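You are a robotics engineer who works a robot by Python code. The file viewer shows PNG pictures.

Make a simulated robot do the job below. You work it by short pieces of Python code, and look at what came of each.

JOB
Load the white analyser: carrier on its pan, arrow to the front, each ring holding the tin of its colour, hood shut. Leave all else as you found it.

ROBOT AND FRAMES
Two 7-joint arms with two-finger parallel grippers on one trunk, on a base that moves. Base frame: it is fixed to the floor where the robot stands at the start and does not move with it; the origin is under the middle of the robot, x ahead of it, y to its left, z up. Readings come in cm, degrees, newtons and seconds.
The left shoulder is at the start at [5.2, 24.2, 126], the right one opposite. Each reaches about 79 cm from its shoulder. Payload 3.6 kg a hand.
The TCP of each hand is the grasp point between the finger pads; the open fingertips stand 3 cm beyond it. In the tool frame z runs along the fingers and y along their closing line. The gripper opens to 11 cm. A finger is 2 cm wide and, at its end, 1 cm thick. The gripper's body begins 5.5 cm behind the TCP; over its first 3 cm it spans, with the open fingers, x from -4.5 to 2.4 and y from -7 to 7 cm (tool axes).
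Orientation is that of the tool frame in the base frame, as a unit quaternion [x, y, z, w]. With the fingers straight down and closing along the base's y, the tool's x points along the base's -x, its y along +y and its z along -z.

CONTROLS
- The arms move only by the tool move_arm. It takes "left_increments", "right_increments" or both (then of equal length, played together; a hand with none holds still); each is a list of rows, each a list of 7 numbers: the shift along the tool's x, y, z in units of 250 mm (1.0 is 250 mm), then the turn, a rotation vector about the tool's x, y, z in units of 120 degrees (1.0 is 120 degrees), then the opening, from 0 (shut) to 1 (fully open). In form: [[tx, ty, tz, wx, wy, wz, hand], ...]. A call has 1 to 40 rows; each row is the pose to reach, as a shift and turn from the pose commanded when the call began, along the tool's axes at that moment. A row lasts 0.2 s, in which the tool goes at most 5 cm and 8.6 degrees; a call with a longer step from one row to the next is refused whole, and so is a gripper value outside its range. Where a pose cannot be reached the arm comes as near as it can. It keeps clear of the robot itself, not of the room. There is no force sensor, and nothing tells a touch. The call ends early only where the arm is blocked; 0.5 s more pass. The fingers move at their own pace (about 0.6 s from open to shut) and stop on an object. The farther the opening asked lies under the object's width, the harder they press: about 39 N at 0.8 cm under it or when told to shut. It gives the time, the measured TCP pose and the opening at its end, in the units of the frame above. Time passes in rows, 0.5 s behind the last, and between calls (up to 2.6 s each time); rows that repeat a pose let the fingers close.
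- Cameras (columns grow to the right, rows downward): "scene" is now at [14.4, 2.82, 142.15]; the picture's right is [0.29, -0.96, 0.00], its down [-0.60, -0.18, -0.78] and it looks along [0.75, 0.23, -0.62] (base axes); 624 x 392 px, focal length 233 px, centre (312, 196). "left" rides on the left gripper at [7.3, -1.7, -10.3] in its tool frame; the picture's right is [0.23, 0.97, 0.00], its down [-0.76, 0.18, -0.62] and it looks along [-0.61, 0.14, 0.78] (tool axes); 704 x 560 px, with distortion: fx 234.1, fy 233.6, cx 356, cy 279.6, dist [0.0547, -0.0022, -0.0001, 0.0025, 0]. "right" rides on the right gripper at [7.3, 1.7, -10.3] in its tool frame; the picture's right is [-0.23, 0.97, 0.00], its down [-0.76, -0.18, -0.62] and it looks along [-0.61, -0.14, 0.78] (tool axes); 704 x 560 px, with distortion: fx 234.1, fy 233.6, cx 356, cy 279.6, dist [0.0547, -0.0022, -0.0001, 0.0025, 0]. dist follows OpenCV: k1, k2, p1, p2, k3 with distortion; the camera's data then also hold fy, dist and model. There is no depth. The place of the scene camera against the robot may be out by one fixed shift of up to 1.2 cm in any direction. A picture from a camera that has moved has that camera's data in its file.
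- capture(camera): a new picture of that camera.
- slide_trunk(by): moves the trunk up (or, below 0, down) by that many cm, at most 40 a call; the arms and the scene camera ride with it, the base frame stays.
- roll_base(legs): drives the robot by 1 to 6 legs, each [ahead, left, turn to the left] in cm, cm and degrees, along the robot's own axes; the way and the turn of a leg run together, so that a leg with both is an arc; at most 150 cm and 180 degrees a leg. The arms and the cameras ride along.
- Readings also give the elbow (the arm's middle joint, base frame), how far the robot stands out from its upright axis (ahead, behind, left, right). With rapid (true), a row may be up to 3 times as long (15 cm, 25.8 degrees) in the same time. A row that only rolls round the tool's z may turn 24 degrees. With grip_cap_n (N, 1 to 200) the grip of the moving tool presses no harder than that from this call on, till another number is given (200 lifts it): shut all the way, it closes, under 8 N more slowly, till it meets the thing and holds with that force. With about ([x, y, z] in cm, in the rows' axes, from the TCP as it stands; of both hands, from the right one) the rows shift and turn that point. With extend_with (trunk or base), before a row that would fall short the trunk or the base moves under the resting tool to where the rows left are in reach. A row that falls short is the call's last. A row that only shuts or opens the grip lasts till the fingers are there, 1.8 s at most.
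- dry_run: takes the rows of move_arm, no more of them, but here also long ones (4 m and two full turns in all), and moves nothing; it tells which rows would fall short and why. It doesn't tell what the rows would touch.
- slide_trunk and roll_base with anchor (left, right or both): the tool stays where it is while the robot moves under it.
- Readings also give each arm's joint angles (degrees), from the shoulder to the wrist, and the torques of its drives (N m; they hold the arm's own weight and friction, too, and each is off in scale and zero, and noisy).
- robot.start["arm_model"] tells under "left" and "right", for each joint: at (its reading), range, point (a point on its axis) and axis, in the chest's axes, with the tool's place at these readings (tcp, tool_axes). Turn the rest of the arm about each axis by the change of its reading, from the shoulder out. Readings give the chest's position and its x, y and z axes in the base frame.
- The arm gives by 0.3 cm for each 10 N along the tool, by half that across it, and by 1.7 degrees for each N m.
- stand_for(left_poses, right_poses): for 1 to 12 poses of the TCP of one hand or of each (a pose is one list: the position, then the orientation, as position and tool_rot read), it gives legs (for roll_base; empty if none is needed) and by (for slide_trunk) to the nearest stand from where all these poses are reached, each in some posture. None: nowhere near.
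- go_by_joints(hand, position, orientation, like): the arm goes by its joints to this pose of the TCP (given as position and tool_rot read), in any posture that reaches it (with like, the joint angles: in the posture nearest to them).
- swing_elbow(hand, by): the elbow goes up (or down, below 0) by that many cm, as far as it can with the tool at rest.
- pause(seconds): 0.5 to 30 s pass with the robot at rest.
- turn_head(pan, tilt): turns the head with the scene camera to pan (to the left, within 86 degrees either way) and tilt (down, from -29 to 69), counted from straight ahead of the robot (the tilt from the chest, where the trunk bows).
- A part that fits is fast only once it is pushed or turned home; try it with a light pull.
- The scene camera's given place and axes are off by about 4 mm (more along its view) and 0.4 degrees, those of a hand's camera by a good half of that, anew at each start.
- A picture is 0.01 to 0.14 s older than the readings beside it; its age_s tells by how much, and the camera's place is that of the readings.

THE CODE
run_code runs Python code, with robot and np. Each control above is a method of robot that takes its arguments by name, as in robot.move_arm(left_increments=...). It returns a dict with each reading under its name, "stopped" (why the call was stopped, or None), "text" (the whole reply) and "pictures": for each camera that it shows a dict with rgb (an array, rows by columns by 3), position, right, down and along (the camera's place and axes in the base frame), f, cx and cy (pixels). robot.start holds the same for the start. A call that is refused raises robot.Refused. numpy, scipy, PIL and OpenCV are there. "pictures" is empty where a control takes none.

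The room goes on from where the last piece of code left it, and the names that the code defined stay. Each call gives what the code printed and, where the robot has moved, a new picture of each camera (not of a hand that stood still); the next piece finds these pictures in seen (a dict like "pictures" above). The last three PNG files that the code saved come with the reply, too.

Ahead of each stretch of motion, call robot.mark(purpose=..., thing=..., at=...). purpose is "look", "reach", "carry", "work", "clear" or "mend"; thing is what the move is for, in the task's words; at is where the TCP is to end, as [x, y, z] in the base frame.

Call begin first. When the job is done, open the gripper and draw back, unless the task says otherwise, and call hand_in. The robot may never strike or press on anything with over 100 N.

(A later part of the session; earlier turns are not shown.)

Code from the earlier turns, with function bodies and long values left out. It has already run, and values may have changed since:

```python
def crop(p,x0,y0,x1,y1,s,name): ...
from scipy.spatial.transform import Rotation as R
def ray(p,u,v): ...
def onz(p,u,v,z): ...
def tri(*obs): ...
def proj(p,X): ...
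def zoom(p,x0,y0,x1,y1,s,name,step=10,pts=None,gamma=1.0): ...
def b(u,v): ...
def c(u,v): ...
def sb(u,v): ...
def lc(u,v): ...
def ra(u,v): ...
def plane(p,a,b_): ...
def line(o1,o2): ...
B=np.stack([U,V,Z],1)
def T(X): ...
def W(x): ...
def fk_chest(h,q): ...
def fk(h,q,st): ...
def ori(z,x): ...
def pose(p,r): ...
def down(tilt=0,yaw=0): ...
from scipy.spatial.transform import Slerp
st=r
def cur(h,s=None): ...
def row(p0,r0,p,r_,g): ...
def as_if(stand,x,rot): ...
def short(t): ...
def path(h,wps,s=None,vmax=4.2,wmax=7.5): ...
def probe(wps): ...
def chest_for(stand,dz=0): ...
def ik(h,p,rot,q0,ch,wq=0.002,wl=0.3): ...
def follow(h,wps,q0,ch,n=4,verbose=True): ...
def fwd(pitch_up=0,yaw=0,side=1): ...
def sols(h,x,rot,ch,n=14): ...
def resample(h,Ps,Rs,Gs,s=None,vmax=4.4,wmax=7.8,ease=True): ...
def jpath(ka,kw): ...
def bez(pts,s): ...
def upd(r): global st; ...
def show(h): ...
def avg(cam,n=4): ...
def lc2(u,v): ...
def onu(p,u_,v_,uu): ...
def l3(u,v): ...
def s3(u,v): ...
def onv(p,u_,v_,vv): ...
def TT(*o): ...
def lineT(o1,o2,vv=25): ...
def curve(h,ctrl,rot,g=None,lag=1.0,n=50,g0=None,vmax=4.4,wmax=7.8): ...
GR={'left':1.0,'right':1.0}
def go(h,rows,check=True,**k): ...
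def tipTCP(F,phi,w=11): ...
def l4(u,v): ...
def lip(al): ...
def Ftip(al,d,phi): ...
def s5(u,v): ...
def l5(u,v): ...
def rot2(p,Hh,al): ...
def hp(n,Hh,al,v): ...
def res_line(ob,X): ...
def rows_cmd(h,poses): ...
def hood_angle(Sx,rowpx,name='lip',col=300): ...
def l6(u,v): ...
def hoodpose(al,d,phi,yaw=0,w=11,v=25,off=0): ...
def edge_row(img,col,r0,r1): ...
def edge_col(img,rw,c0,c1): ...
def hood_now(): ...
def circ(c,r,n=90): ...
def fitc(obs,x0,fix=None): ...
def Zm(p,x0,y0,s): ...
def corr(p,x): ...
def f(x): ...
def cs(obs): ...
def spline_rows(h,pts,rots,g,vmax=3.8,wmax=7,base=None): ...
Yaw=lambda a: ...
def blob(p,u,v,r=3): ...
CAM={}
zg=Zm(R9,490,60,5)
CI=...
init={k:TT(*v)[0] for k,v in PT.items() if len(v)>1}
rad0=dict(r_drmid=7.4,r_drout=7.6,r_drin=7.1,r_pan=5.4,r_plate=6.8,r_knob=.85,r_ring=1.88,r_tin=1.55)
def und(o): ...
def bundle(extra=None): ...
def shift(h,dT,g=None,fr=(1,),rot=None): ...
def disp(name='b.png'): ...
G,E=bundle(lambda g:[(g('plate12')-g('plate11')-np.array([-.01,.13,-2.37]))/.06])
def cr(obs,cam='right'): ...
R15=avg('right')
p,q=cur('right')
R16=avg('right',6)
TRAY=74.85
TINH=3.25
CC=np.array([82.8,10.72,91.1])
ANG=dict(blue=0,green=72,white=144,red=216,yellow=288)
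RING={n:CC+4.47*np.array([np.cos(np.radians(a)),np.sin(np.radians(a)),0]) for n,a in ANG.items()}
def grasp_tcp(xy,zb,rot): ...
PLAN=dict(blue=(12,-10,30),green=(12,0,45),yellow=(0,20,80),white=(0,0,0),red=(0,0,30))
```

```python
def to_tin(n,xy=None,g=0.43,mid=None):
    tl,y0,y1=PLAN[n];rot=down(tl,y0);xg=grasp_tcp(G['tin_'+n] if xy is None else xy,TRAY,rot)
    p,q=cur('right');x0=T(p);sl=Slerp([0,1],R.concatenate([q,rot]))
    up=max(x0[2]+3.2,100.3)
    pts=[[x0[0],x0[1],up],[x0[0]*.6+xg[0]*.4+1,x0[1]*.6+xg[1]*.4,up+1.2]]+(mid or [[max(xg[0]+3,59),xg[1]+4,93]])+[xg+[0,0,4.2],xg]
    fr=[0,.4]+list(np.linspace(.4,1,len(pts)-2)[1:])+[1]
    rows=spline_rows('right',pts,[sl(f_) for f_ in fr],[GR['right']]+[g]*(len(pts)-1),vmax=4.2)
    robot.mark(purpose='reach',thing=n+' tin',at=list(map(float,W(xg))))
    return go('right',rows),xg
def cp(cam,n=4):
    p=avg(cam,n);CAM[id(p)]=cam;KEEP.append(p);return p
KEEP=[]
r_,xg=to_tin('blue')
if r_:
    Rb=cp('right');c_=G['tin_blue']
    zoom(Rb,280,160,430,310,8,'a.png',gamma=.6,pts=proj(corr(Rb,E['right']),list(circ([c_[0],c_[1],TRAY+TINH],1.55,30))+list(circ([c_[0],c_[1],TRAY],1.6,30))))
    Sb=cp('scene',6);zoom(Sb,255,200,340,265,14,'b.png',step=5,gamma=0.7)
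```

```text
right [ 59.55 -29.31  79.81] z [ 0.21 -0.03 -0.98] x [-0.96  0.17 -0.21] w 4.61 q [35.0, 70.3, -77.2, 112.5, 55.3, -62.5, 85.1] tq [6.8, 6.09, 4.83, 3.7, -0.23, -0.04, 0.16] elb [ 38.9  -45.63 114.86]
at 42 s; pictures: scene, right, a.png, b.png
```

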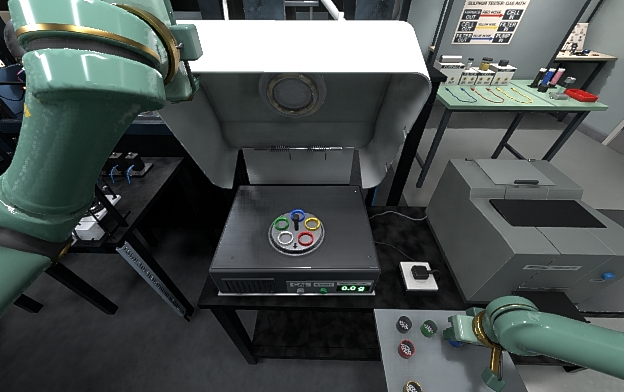

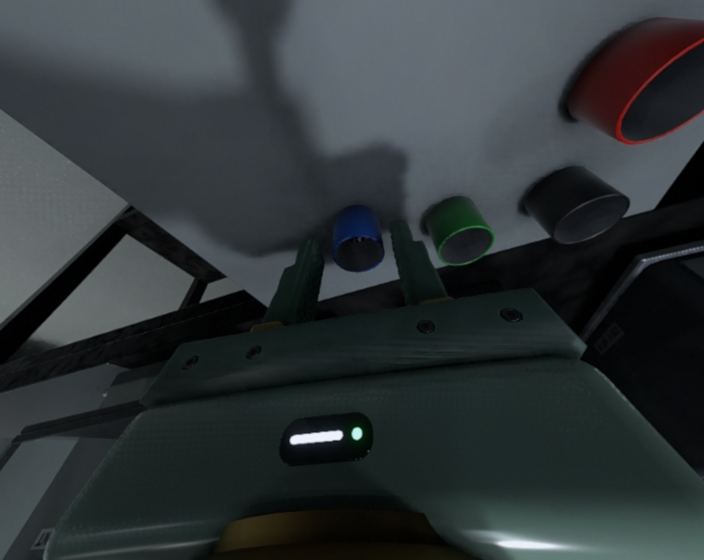

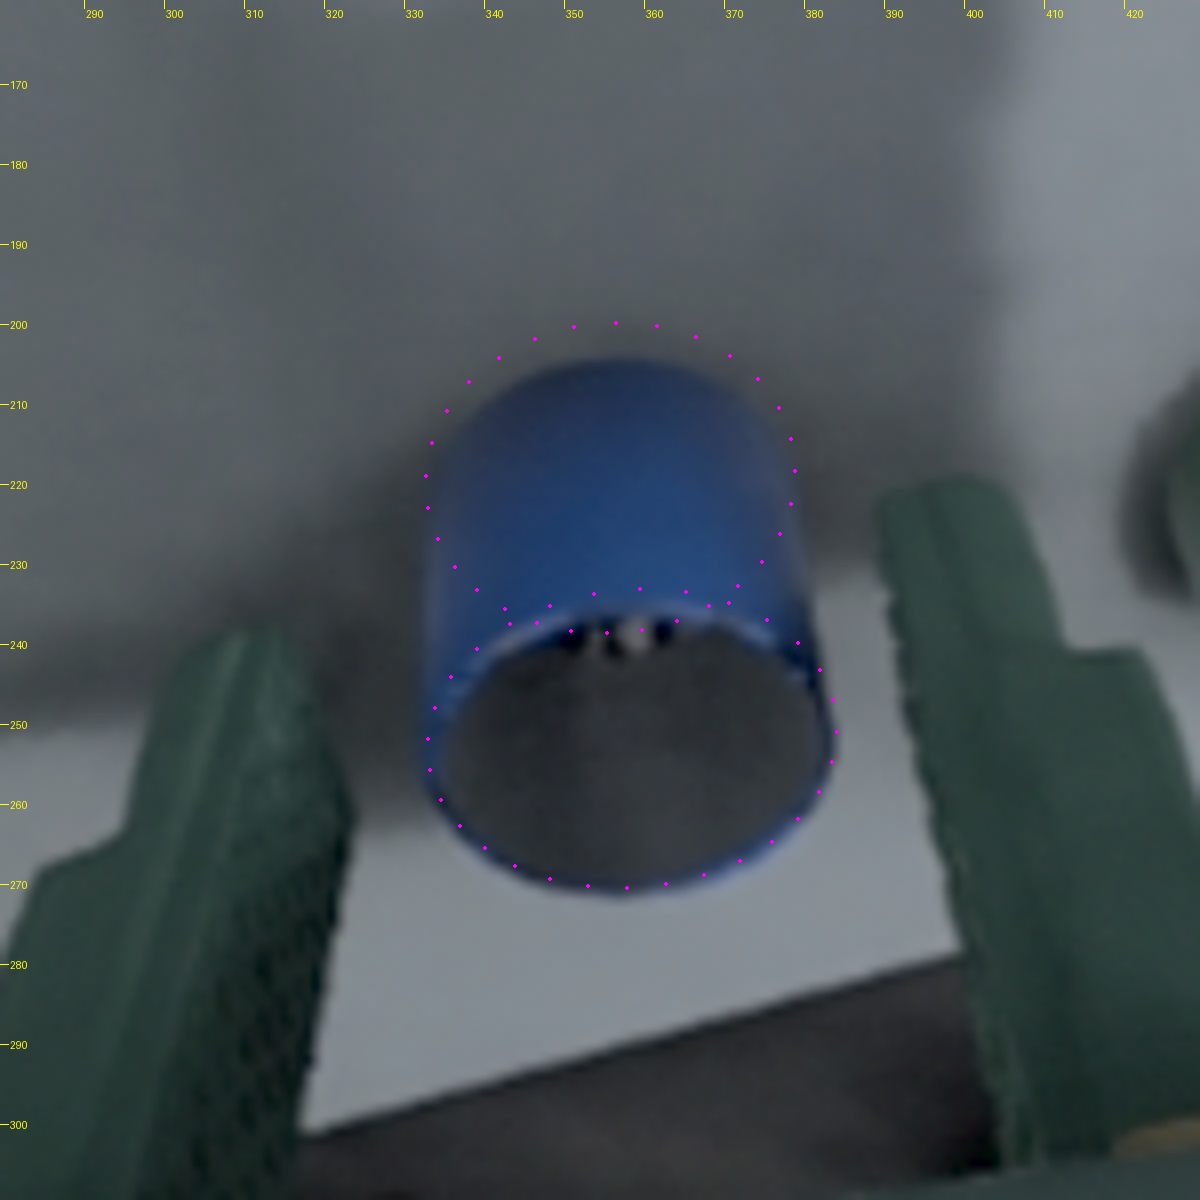

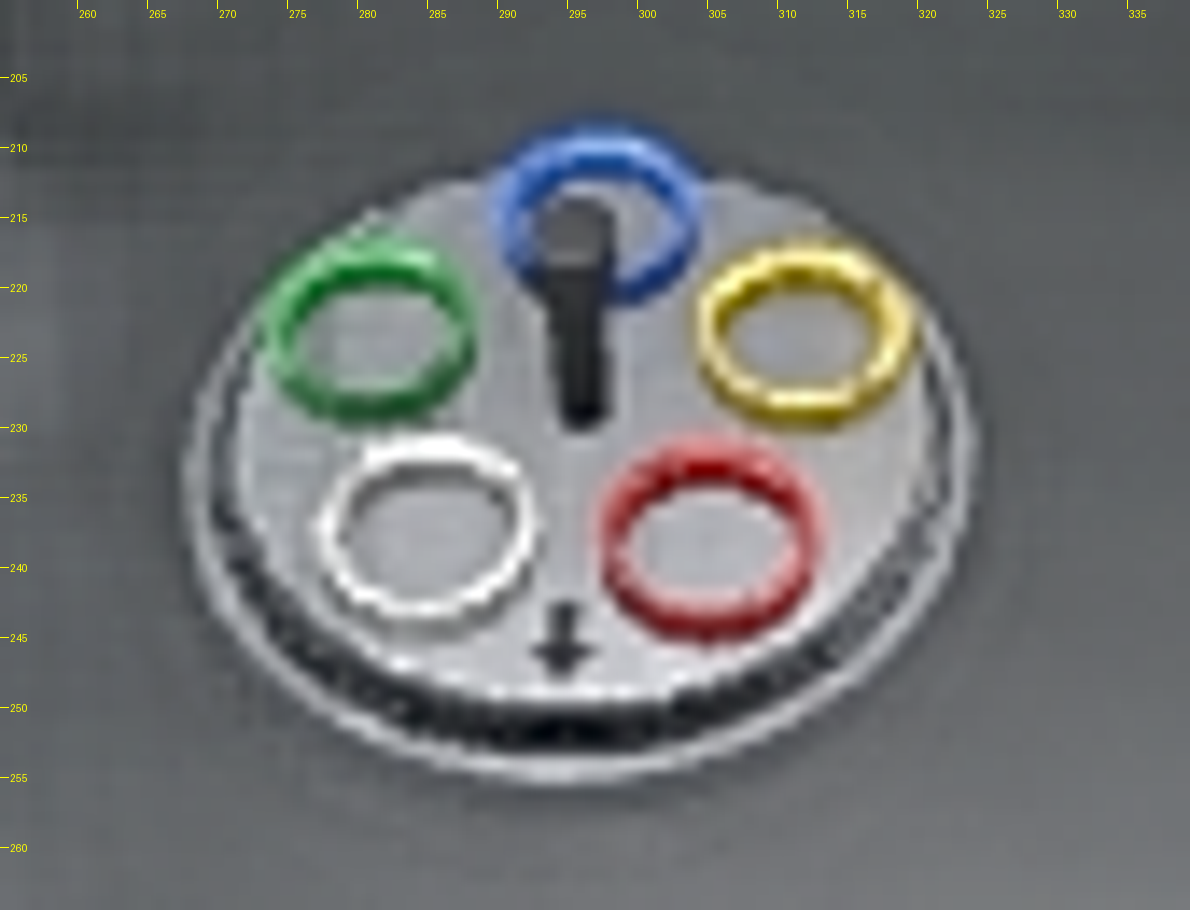

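```python
zz=Zm(Rb,280,160,8)
rimb=zz([(640,605),(740,625),(810,680),(829,740),(800,815),(720,872),(620,893),(520,873),(445,810),(430,760),(460,680),(530,625)])
botb=zz([(620,357),(700,370),(760,410),(540,373),(480,408)])
CI['tin_blue']=(CI['tin_blue'][0]+rimb,'tin_blue','r_tin')
CI['bot_blue']=(botb+zg([(250,652),(180,665),(110,705),(65,765),(290,665)]),'bot_blue','r_bot');init['bot_blue']=[59.96,-29.35,75];rad0['r_bot']=1.55
CI['bot_green']=(zg([(950,72),(870,95),(760,160),(660,255),(590,355),(1020,80)]),'bot_green','r_bot');init['bot_green']=[62.1,-23.3,75]
def ex(g): return [(g('plate12')-g('plate11')-np.array([-.01,.13,-2.37]))/.06]+[(g('bot_'+n)-g('tin_'+n))[:2]/.02 for n in('blue','green')]+[[(g('bot_'+n)[2]-g('tFL')[2])/.03 for n in('blue','green')]]
G,E=bundle(ex)
for k in G:
    if k[:3] in('tin','bot','r_t','r_b','tFL','pla','pan','kno','r_r','red','whi'): print(k,G[k])
zoom(Rb,410,0,704,280,4,'a.png',gamma=.6,step=20,pts=proj(corr(Rb,E['right']),np.concatenate([np.r_[circ(G['tin_'+n],G['r_tin'],30),circ(list(G['tin_'+n][:2])+[G['tFL'][2]],G['r_bot'],30)] for n in('green','black','red')])))
p,q=cur('right');print(q.inv().apply(W(G['tin_blue'])-p),q.inv().apply(W(G['bot_blue'])-p))
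```

```text
{'scene': [0.28, 0.07, 0.09, -0.42, 0.25, -0.07], 'left': [-0.1, -0.11, -0.06, 0.02, -0.1, -0.07], 'right': [-0.13, -0.08, -0.29, -0.33, 0.23, 0.35]} [ 0.04 -0.17  0.04] rms 0.92
tFL [ 41.03 -10.22  75.1 ]
knobc [ 47.04 -30.7   81.13]
tin_white [ 44.08 -14.39  78.08]
tin_yellow [ 49.85 -15.1   78.09]
tin_green [ 62.3  -23.23  78.08]
tin_blue [ 60.1  -29.35  78.08]
tin_black [ 63.1  -17.21  78.08]
tin_red [ 57.7  -16.1   78.08]
pan [82.75 10.82 90.72]
plate [ 47.06 -30.69  75.92]
plate11 [82.76 10.65 94.35]
red11 [79.12  8.07 95.1 ]
white11 [79.15 13.4  95.22]
plate12 [82.69 10.72 91.96]
bot_blue [ 60.1  -29.35  75.09]
bot_green [ 62.32 -23.22  75.14]
r_ring 1.9
r_tin 1.55
r_bot 1.62
[-0.17339569  0.05181453  1.8062087 ] [0.45150422 0.04721309 4.730175  ]
at 42 s; pictures: a.png
```

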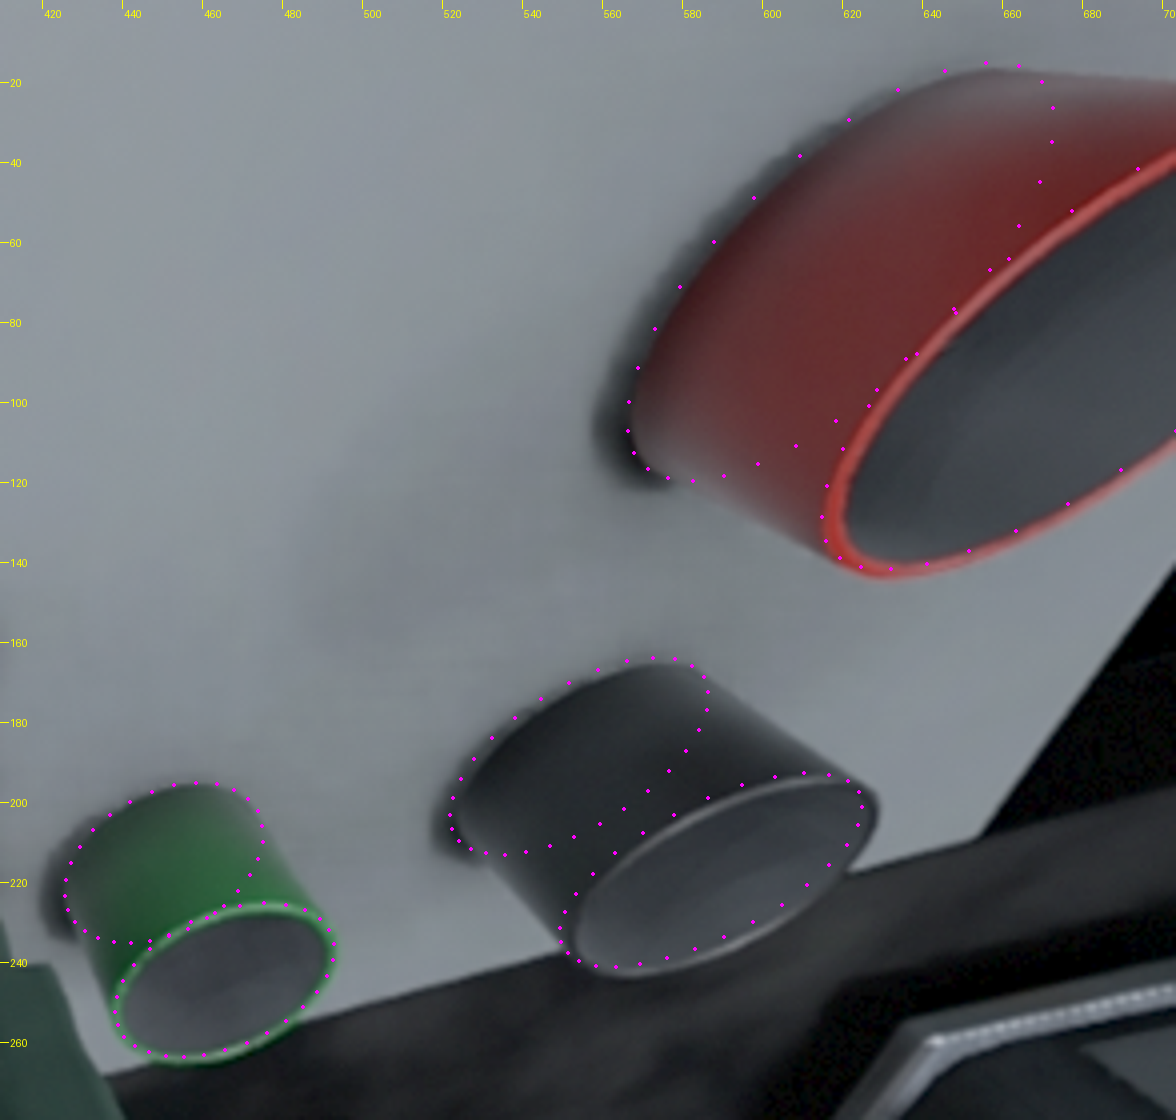

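```python
TRAY=75.1;TINH=3.0
CC=np.array([82.68,10.75,91.35]);RTOP=0.92
RING={n:CC+4.47*np.array([np.cos(np.radians(a)),np.sin(np.radians(a)),0]) for n,a in ANG.items()}
def grasp_tcp(xy,zb,rot): return np.array([xy[0],xy[1],zb+2.25])-2.25*(rot.apply([0,0,1])@B)
def close_on(n,xy):
    global TB
    p,q=cur('right');xg=grasp_tcp(xy,TRAY,q);d=xg-T(p);print('corr',d.round(2))
    if np.linalg.norm(d)<.12: d=d*0
    robot.mark(purpose='reach',thing=n+' tin',at=list(map(float,W(xg))))
    rows=shift('right',d,g=0.34)+shift('right',d,g=0.0) if d.any() else shift('right',d,g=0.0)
    go('right',rows,check=False,grip_cap_n=10)
    p,q=cur('right');TB=q.inv().apply(W([xy[0],xy[1],TRAY])-p);TB[1]=0;print('bottom in tool',TB.round(2))
def carry(n,hover=0.7,mid=None):
    tl,y0,y1=PLAN[n];p,q=cur('right');x0=T(p);rot=Yaw(y1-y0)*q
    xp=RING[n]-rot.apply(TB)@B;xh=xp+[0,0,RTOP+hover]
    zt=xp[2]+7.2
    pts=[x0+[0,0,4.5]]+(mid or [[max(x0[0]+2,59),x0[1]+5,93.5]])+[[72,-2,zt+.3],[xp[0]-.6,xp[1]-.6,zt-.6],xh+[0,0,2],xh]
    fr=[0]+list(np.linspace(0,1,len(pts)-2)[1:])+[1,1]
    rows=spline_rows('right',pts,[Yaw((y1-y0)*f_)*q for f_ in fr],0.0,vmax=3.8)
    robot.mark(purpose='carry',thing=n+' tin',at=list(map(float,W(xp))))
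    return go('right',rows),xp
close_on('blue',G['tin_blue'])
Rb1=cp('right')
if 2.9<st['right_width']<3.4:
    r_,xp=carry('blue')
    Rb2=cp('right',6);Sb2=cp('scene',6);p,q=cur('right');tb=T(p+q.apply(TB));print('tin bottom',tb,'ring',RING['blue'])
    zoom(Rb2,290,150,420,290,9,'a.png',gamma=.55,pts=proj(corr(Rb2,E['right']),list(circ(tb,1.6,30))+list(circ(RING['blue']+[0,0,RTOP],2.05,40))))
    zoom(Rb2,290,150,420,290,9,'b.png',gamma=.55)
    zoom(Sb2,255,190,340,260,14,'c.png',step=5,gamma=0.7)
```

```text
corr [ 0.09  0.04 -0.26]
right [ 59.61 -29.29  79.37] z [ 0.2  -0.03 -0.98] x [-0.96  0.17 -0.21] w 3.15 q [35.0, 69.7, -77.2, 111.7, 55.3, -62.3, 84.7] tq [7.18, 6.42, 4.74, 3.57, -0.16, 0.04, 0.14] elb [ 39.18 -45.57 114.76]
bottom in tool [0.4  0.   4.28]
right [86.88 10.53 97.07] z [ 0.18  0.1  -0.98] x [-0.85 -0.49 -0.21] w 3.15 q [76.2, -8.8, -68.9, 39.0, 84.9, -93.5, 42.6] tq [18.66, -3.61, 3.45, 4.35, -0.12, 0.16, 0.19] elb [ 61.24  -9.67 117.12]
tin bottom [87.3  10.78 92.8 ] ring [87.15 10.75 91.35]
at 49 s; pictures: scene, right, a.png, b.png, c.png
```

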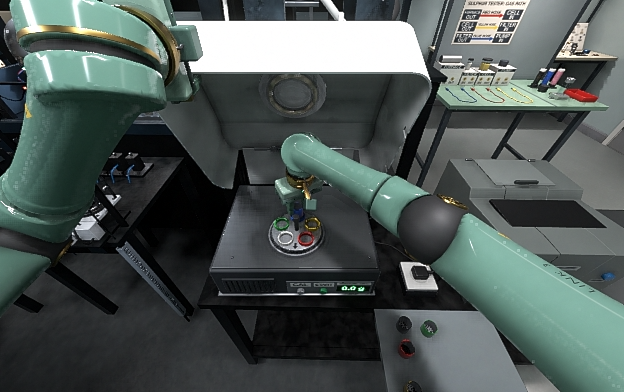

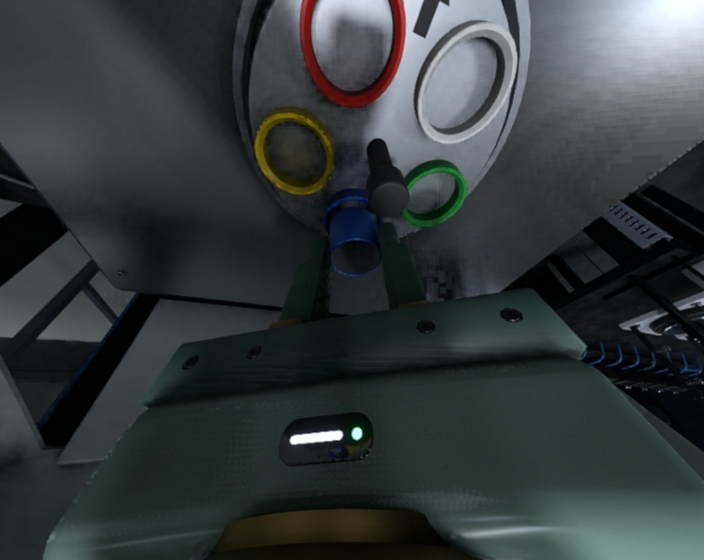

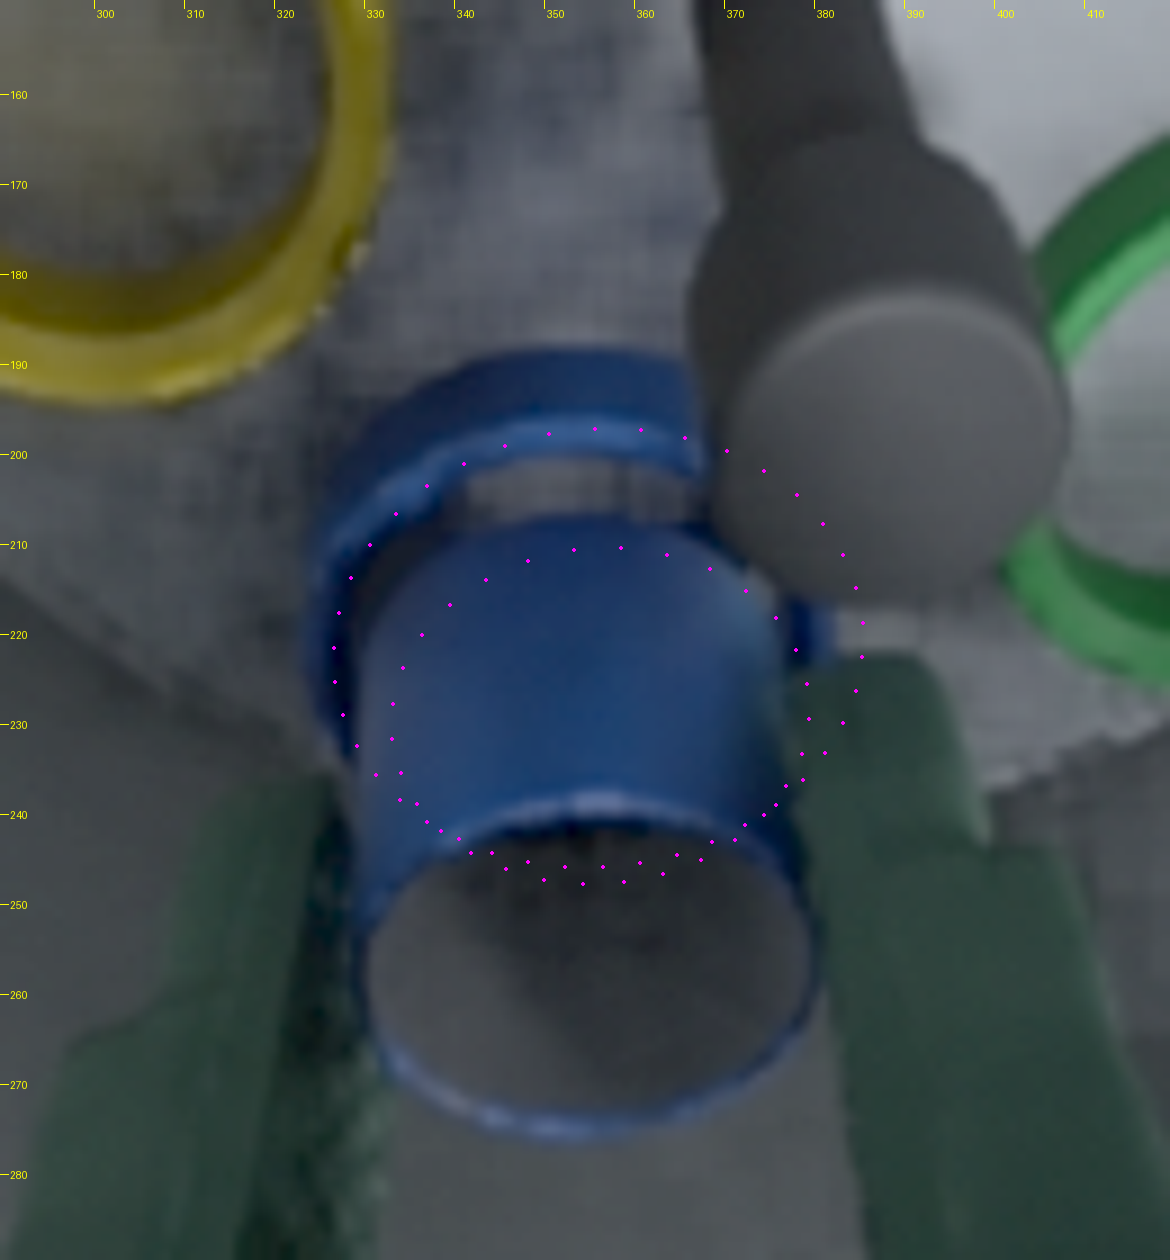

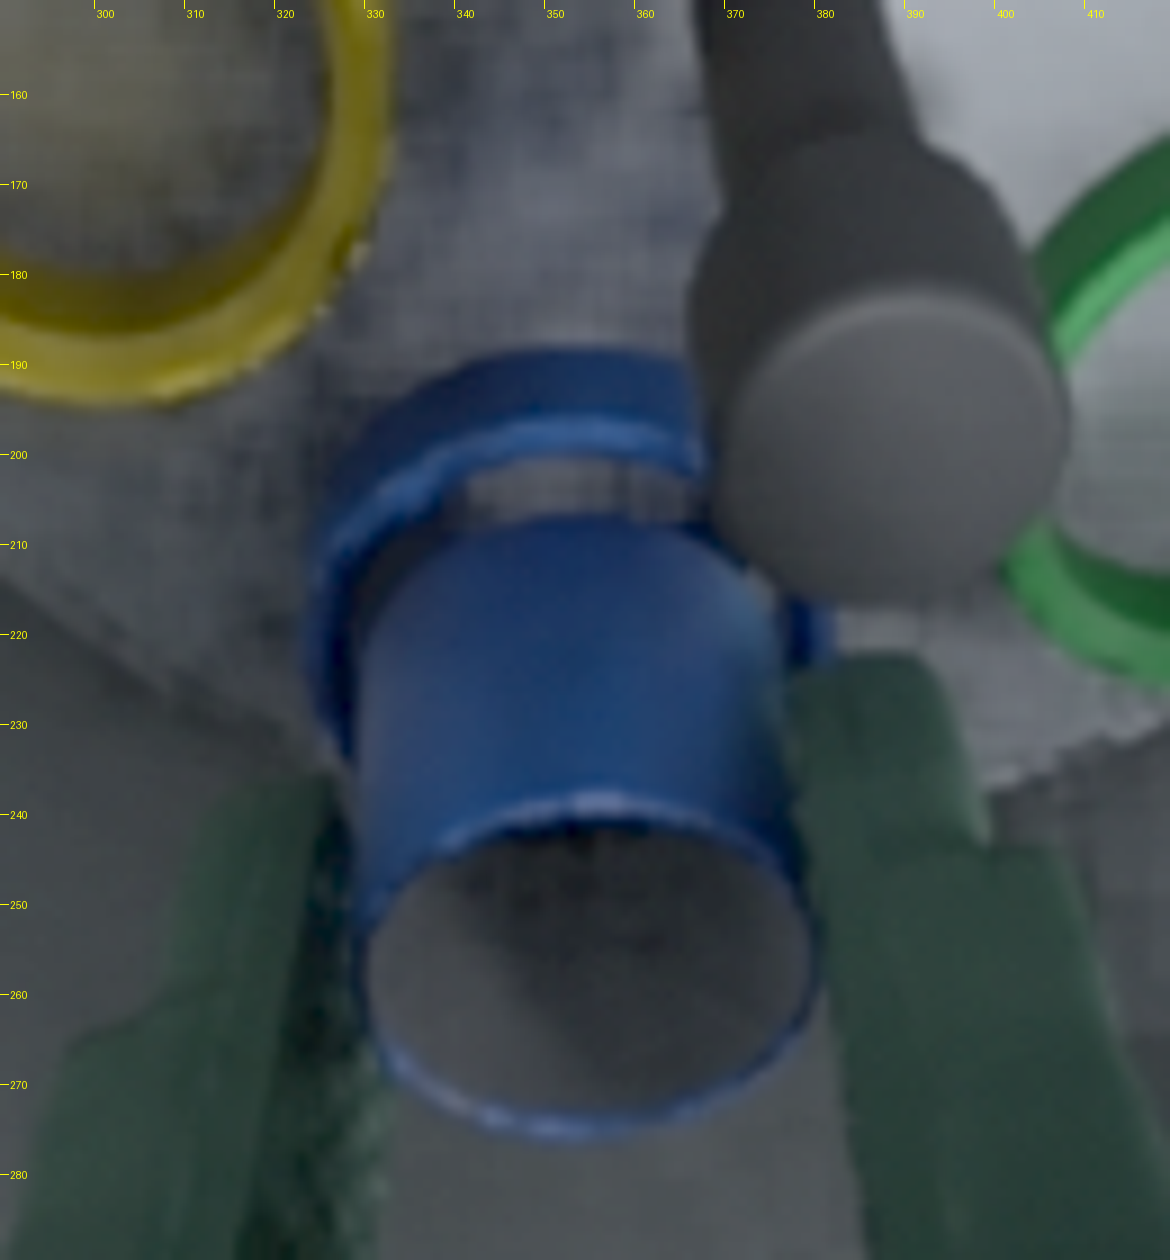

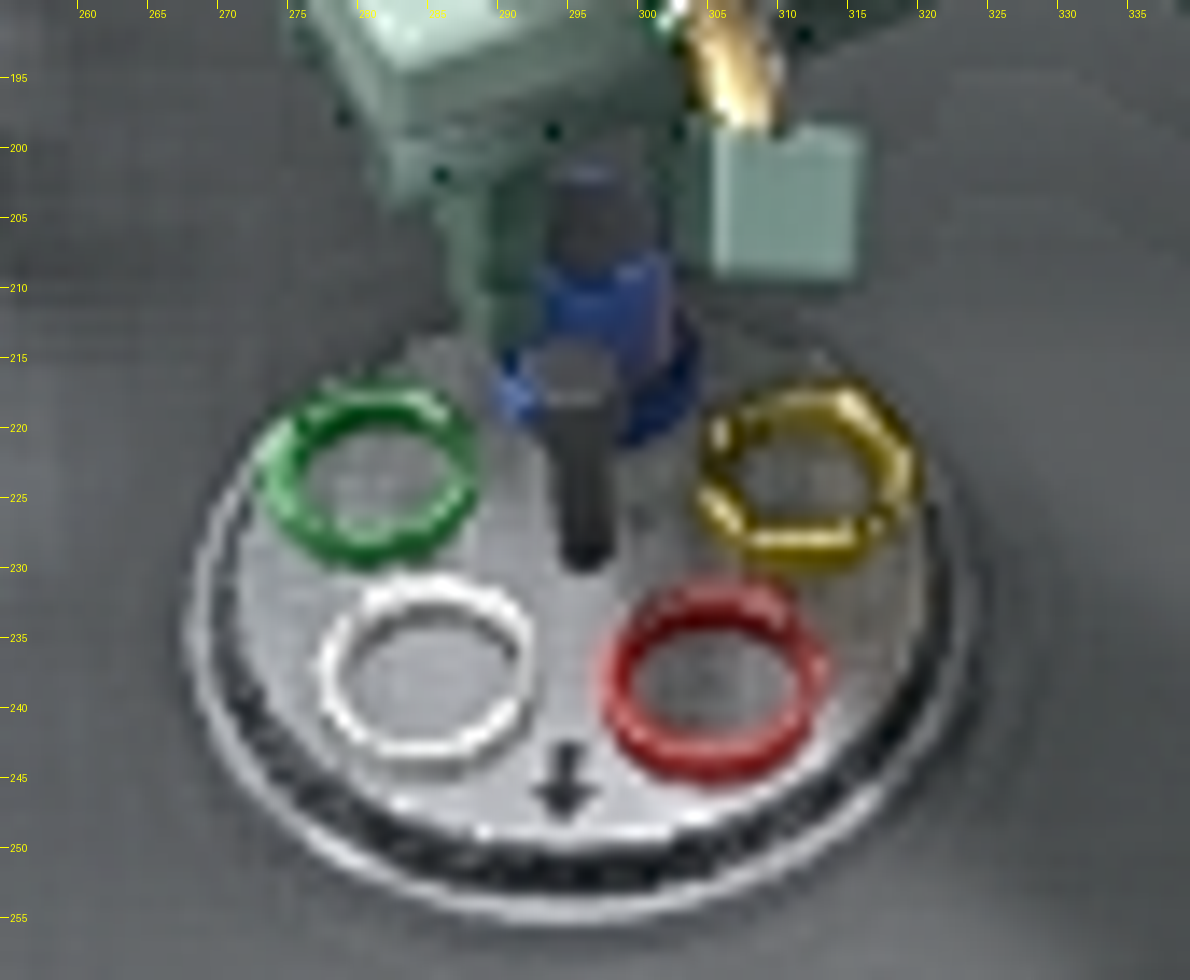

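```python
zz=Zm(Rb2,290,150,9)
rim=cr(zz([(600,800),(720,825),(795,885),(817,960),(790,1040),(700,1108),(570,1135),(450,1108),(380,1045),(362,980),(400,885),(480,825)]))
bot=cr(zz([(590,514),(680,530),(745,572),(500,528),(430,562),(380,620)]))
rin=cr(zz([(570,415),(660,422),(480,428),(400,468),(335,535),(305,620),(312,700),(836,630)]))
rinb=cr(zz([(570,346),(660,352),(480,362),(400,398)]))
print('rim',fitc(rim,list(tb)+[1.55],{2:tb[2]+3}),fitc(rim,list(tb)+[1.55],{3:1.53}))
print('bot',fitc(bot,list(tb)+[1.55],{2:tb[2],3:1.58}))
print('ring',fitc(rin,list(RING['blue'])+[2],{2:92.27}),fitc(rinb,list(RING['blue'])+[2],{2:91.35,3:2.08}))
zoom(Rb2,235,0,535,240,4,'a.png',gamma=.6,pts=proj(corr(Rb2,E['right']),np.concatenate([circ(RING[n]+[0,0,RTOP],2.07,40) for n in RING])))
zoom(Rb1,290,150,420,290,9,'b.png',gamma=.55)
```

```text
rim (array([87.09, 10.47, 95.8 ,  1.54]), 0.022) (array([ 76.15,   6.65, 105.7 ,   1.53]), 0.0)
bot (array([87.05, 10.51, 92.8 ,  1.58]), 0.018)
ring (array([87.09, 10.5 , 92.27,  2.05]), 0.007) (array([87.12, 10.55, 91.35,  2.08]), 0.02)
at 49 s; pictures: a.png, b.png
```

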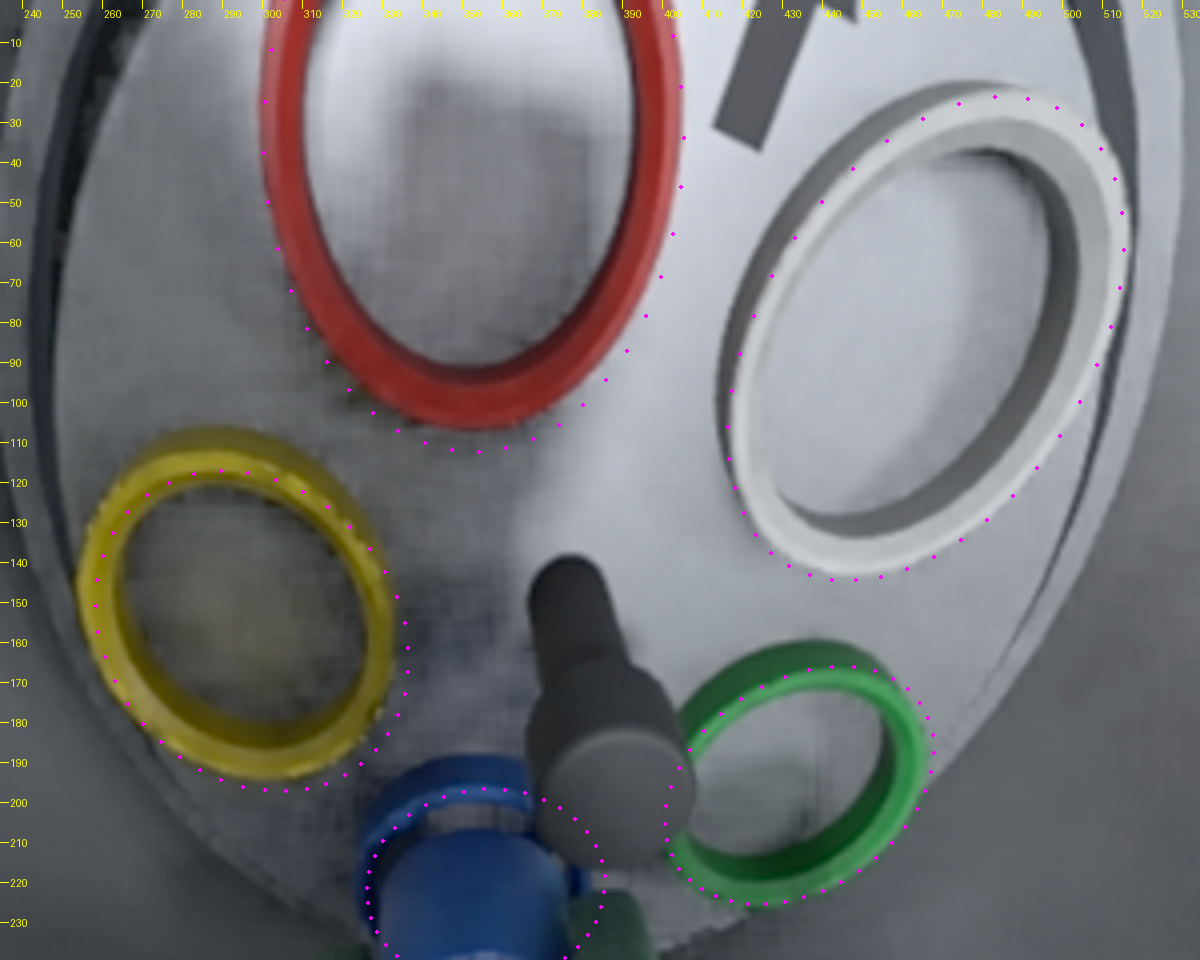

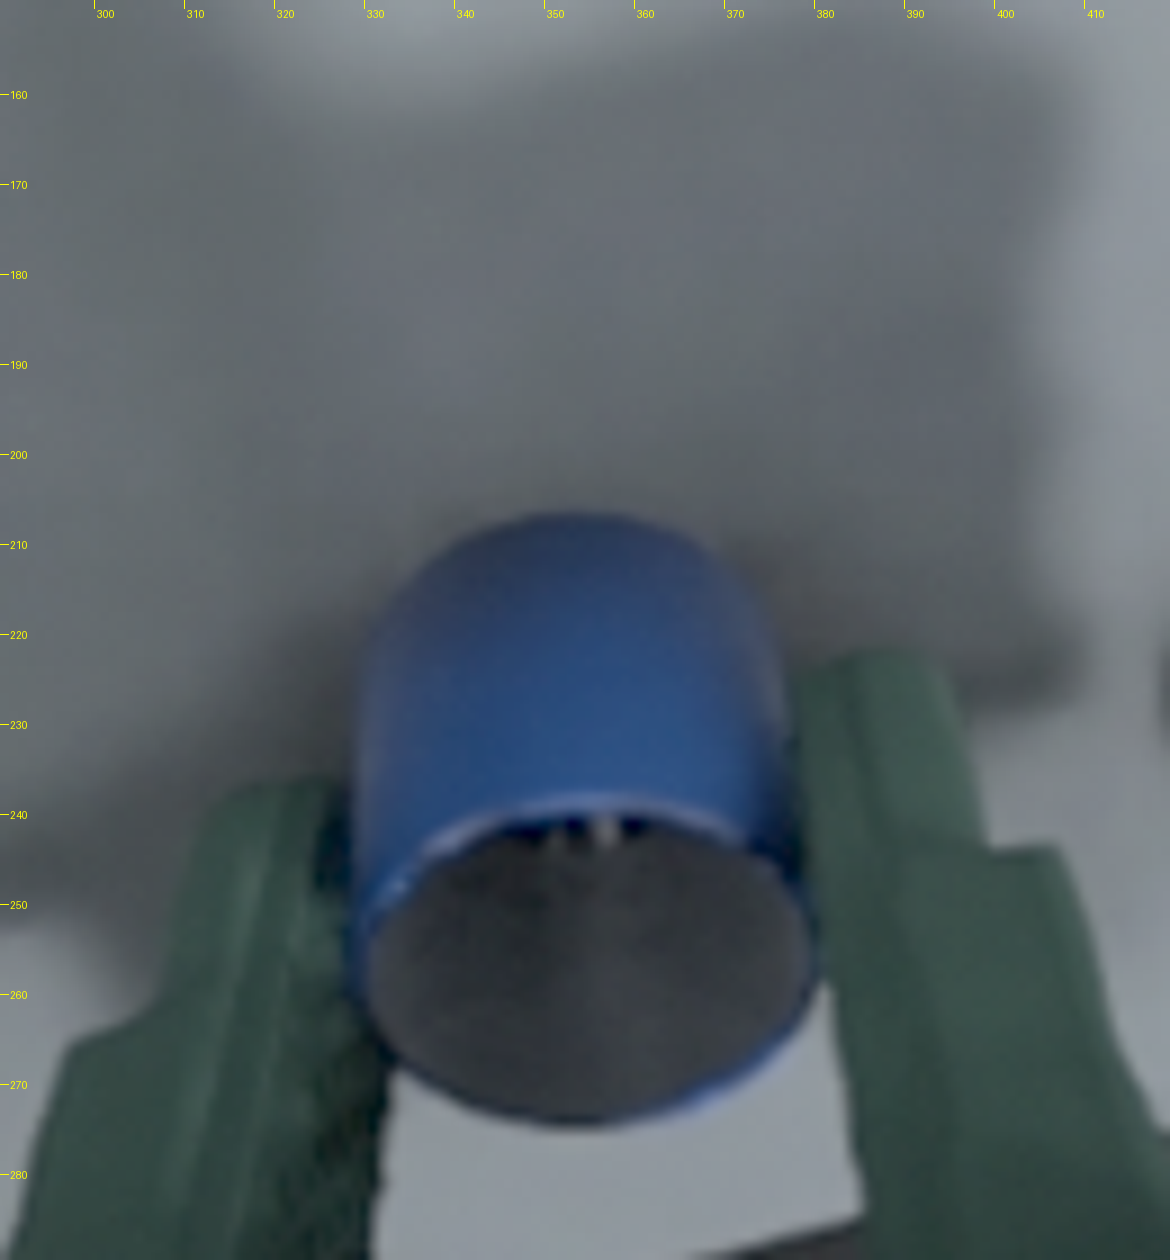

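```python
tq0=st['right_joint torques']
go('right',shift('right',[.0,.0,-1.3],fr=(.35,.7,.92,1)),check=False)
Rb3=cp('right');zoom(Rb3,290,150,420,290,9,'a.png',gamma=.55)
```

```text
right [86.84 10.37 95.8 ] z [ 0.18  0.1  -0.98] x [-0.85 -0.49 -0.21] w 3.15 q [75.3, -9.4, -69.2, 37.0, 83.6, -91.1, 40.7] tq [16.62, -3.55, 2.78, 3.18, -0.18, -0.1, 0.14] elb [ 60.88  -9.26 117.06]
at 50 s; pictures: scene, right, a.png
```

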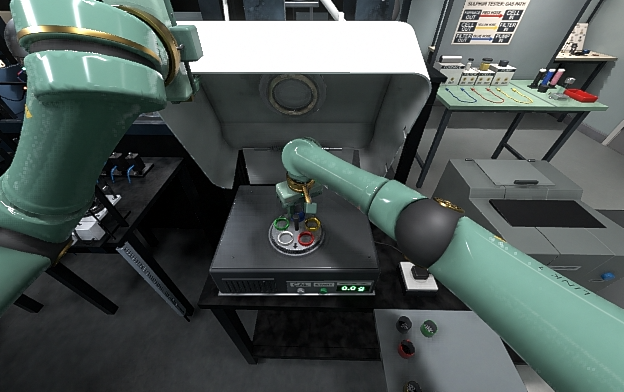

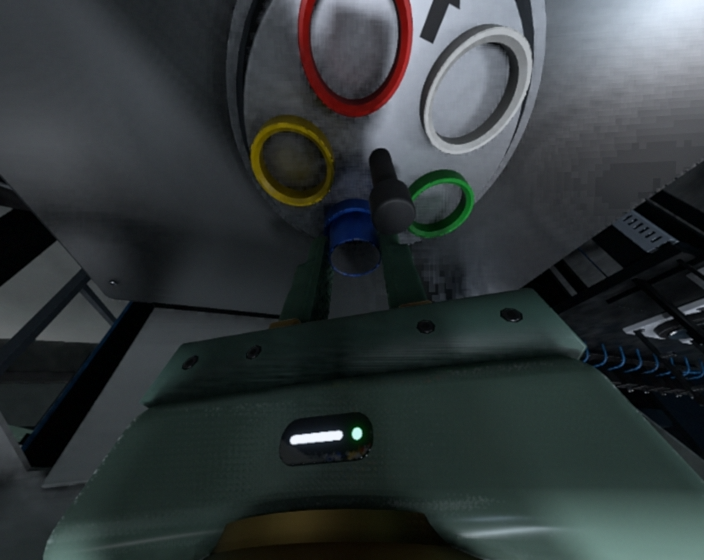

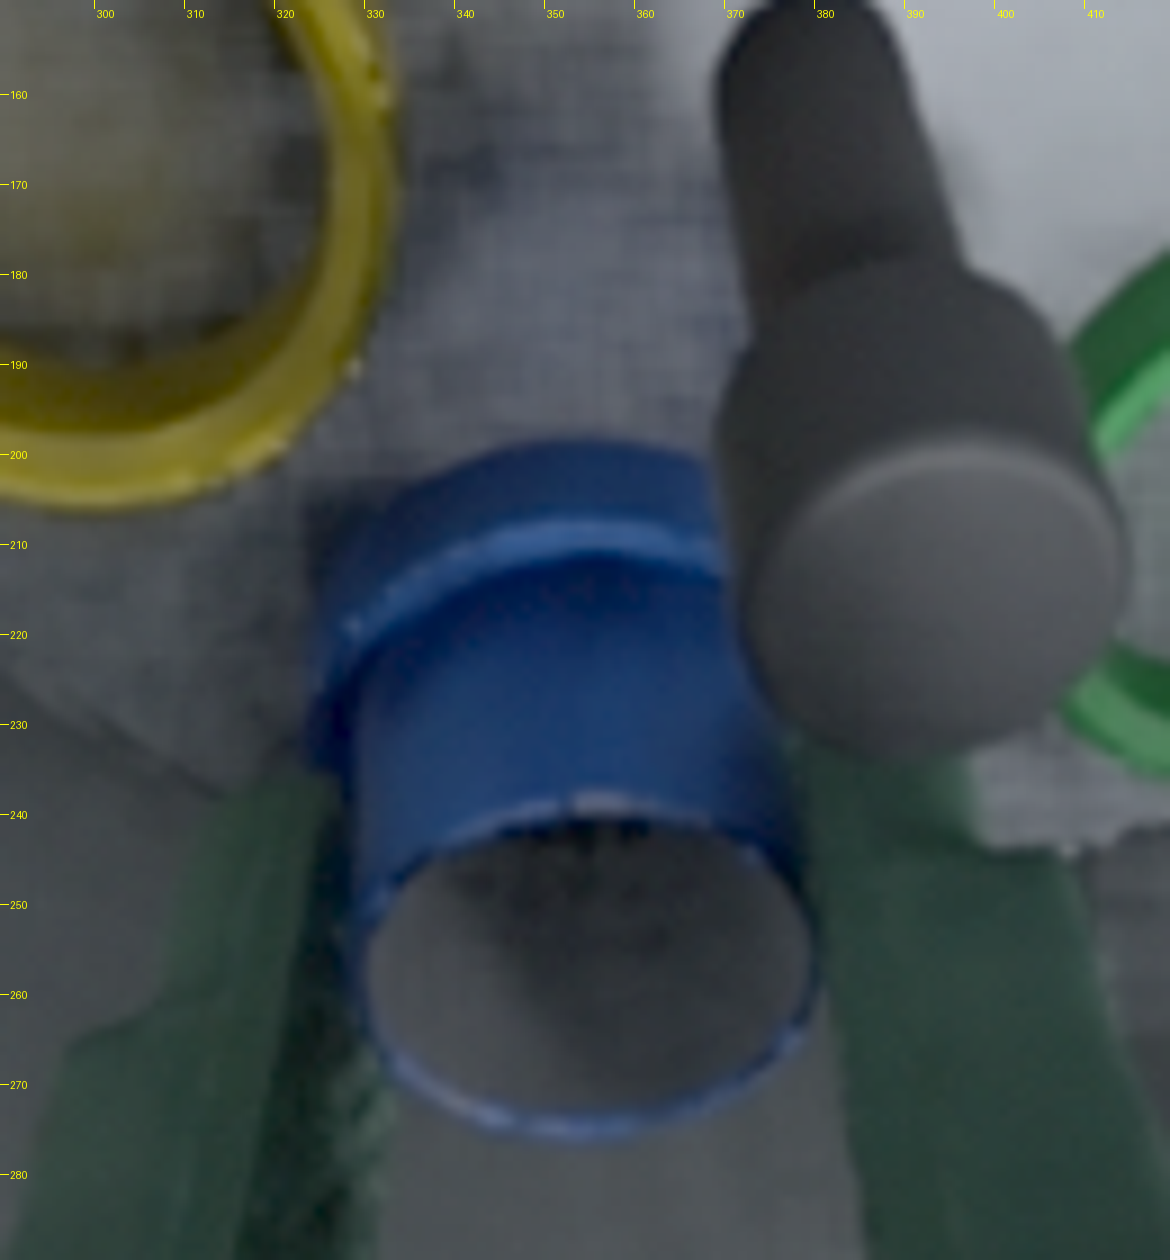

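```python
def release(n):
    p,q=cur('right');robot.mark(purpose='clear',thing=n+' tin',at=list(map(float,p)))
    go('right',shift('right',[0,0,0],g=0.375),check=False)
def to_tin(n,xy=None,g=0.43,mid=None):
    tl,y0,y1=PLAN[n];rot=down(tl,y0);xg=grasp_tcp(G['tin_'+n] if xy is None else xy,TRAY,rot)
    p,q=cur('right');x0=T(p);sl=Slerp([0,1],R.concatenate([q,rot]))
    up=100.8
    pts=[[x0[0],x0[1],up],[x0[0]*.6+xg[0]*.4+2,x0[1]*.6+xg[1]*.4,up+1.0]]+(mid or [[max(xg[0]+2.5,59),xg[1]+3,92]])+[xg+[0,0,4.2],xg]
    fr=[0,.4]+list(np.linspace(.4,1,len(pts)-2)[1:])+[1]
    rows=spline_rows('right',pts,[sl(f_) for f_ in fr],[GR['right']]+[g]*(len(pts)-1),vmax=4.2)
    robot.mark(purpose='reach',thing=n+' tin',at=list(map(float,W(xg))))
    return go('right',rows),xg
def view_tin(n):
    global Rt,St
    Rt=cp('right');c_=G['tin_'+n]
    zoom(Rt,280,160,430,310,8,'a.png',gamma=.6,pts=proj(corr(Rt,E['right']),list(circ([c_[0],c_[1],TRAY+TINH],1.55,30))+list(circ([c_[0],c_[1],TRAY],1.58,30))))
    St=cp('scene',6);zoom(St,255,195,340,265,12,'b.png',step=5,gamma=0.7)
    p,q=cur('right');print('grasp corr',(grasp_tcp(c_,TRAY,q)-T(p)).round(2))
release('blue');Rb4=cp('right');zoom(Rb4,290,150,420,290,7,'c.png',gamma=.55)
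r_,xg=to_tin('green')
if r_: view_tin('green')
```

```text
right [86.83 10.51 95.65] z [ 0.18  0.1  -0.98] x [-0.85 -0.49 -0.21] w 4.15 q [75.2, -9.6, -69.2, 36.5, 83.5, -90.8, 40.3] tq [18.6, -3.94, 3.56, 4.28, -0.12, 0.14, 0.12] elb [ 60.7   -9.45 116.6 ]
right [ 61.87 -23.14  79.51] z [ 0.21 -0.   -0.98] x [-0.98  0.   -0.21] w 4.77 q [33.8, 60.6, -72.3, 111.4, 56.8, -71.6, 79.6] tq [8.51, 5.7, 4.9, 4.72, -0.2, -0.05, 0.14] elb [ 40.88 -42.91 110.86]
grasp corr [-0.04 -0.08  0.04]
at 54 s; pictures: scene, right, c.png, a.png, b.png
```

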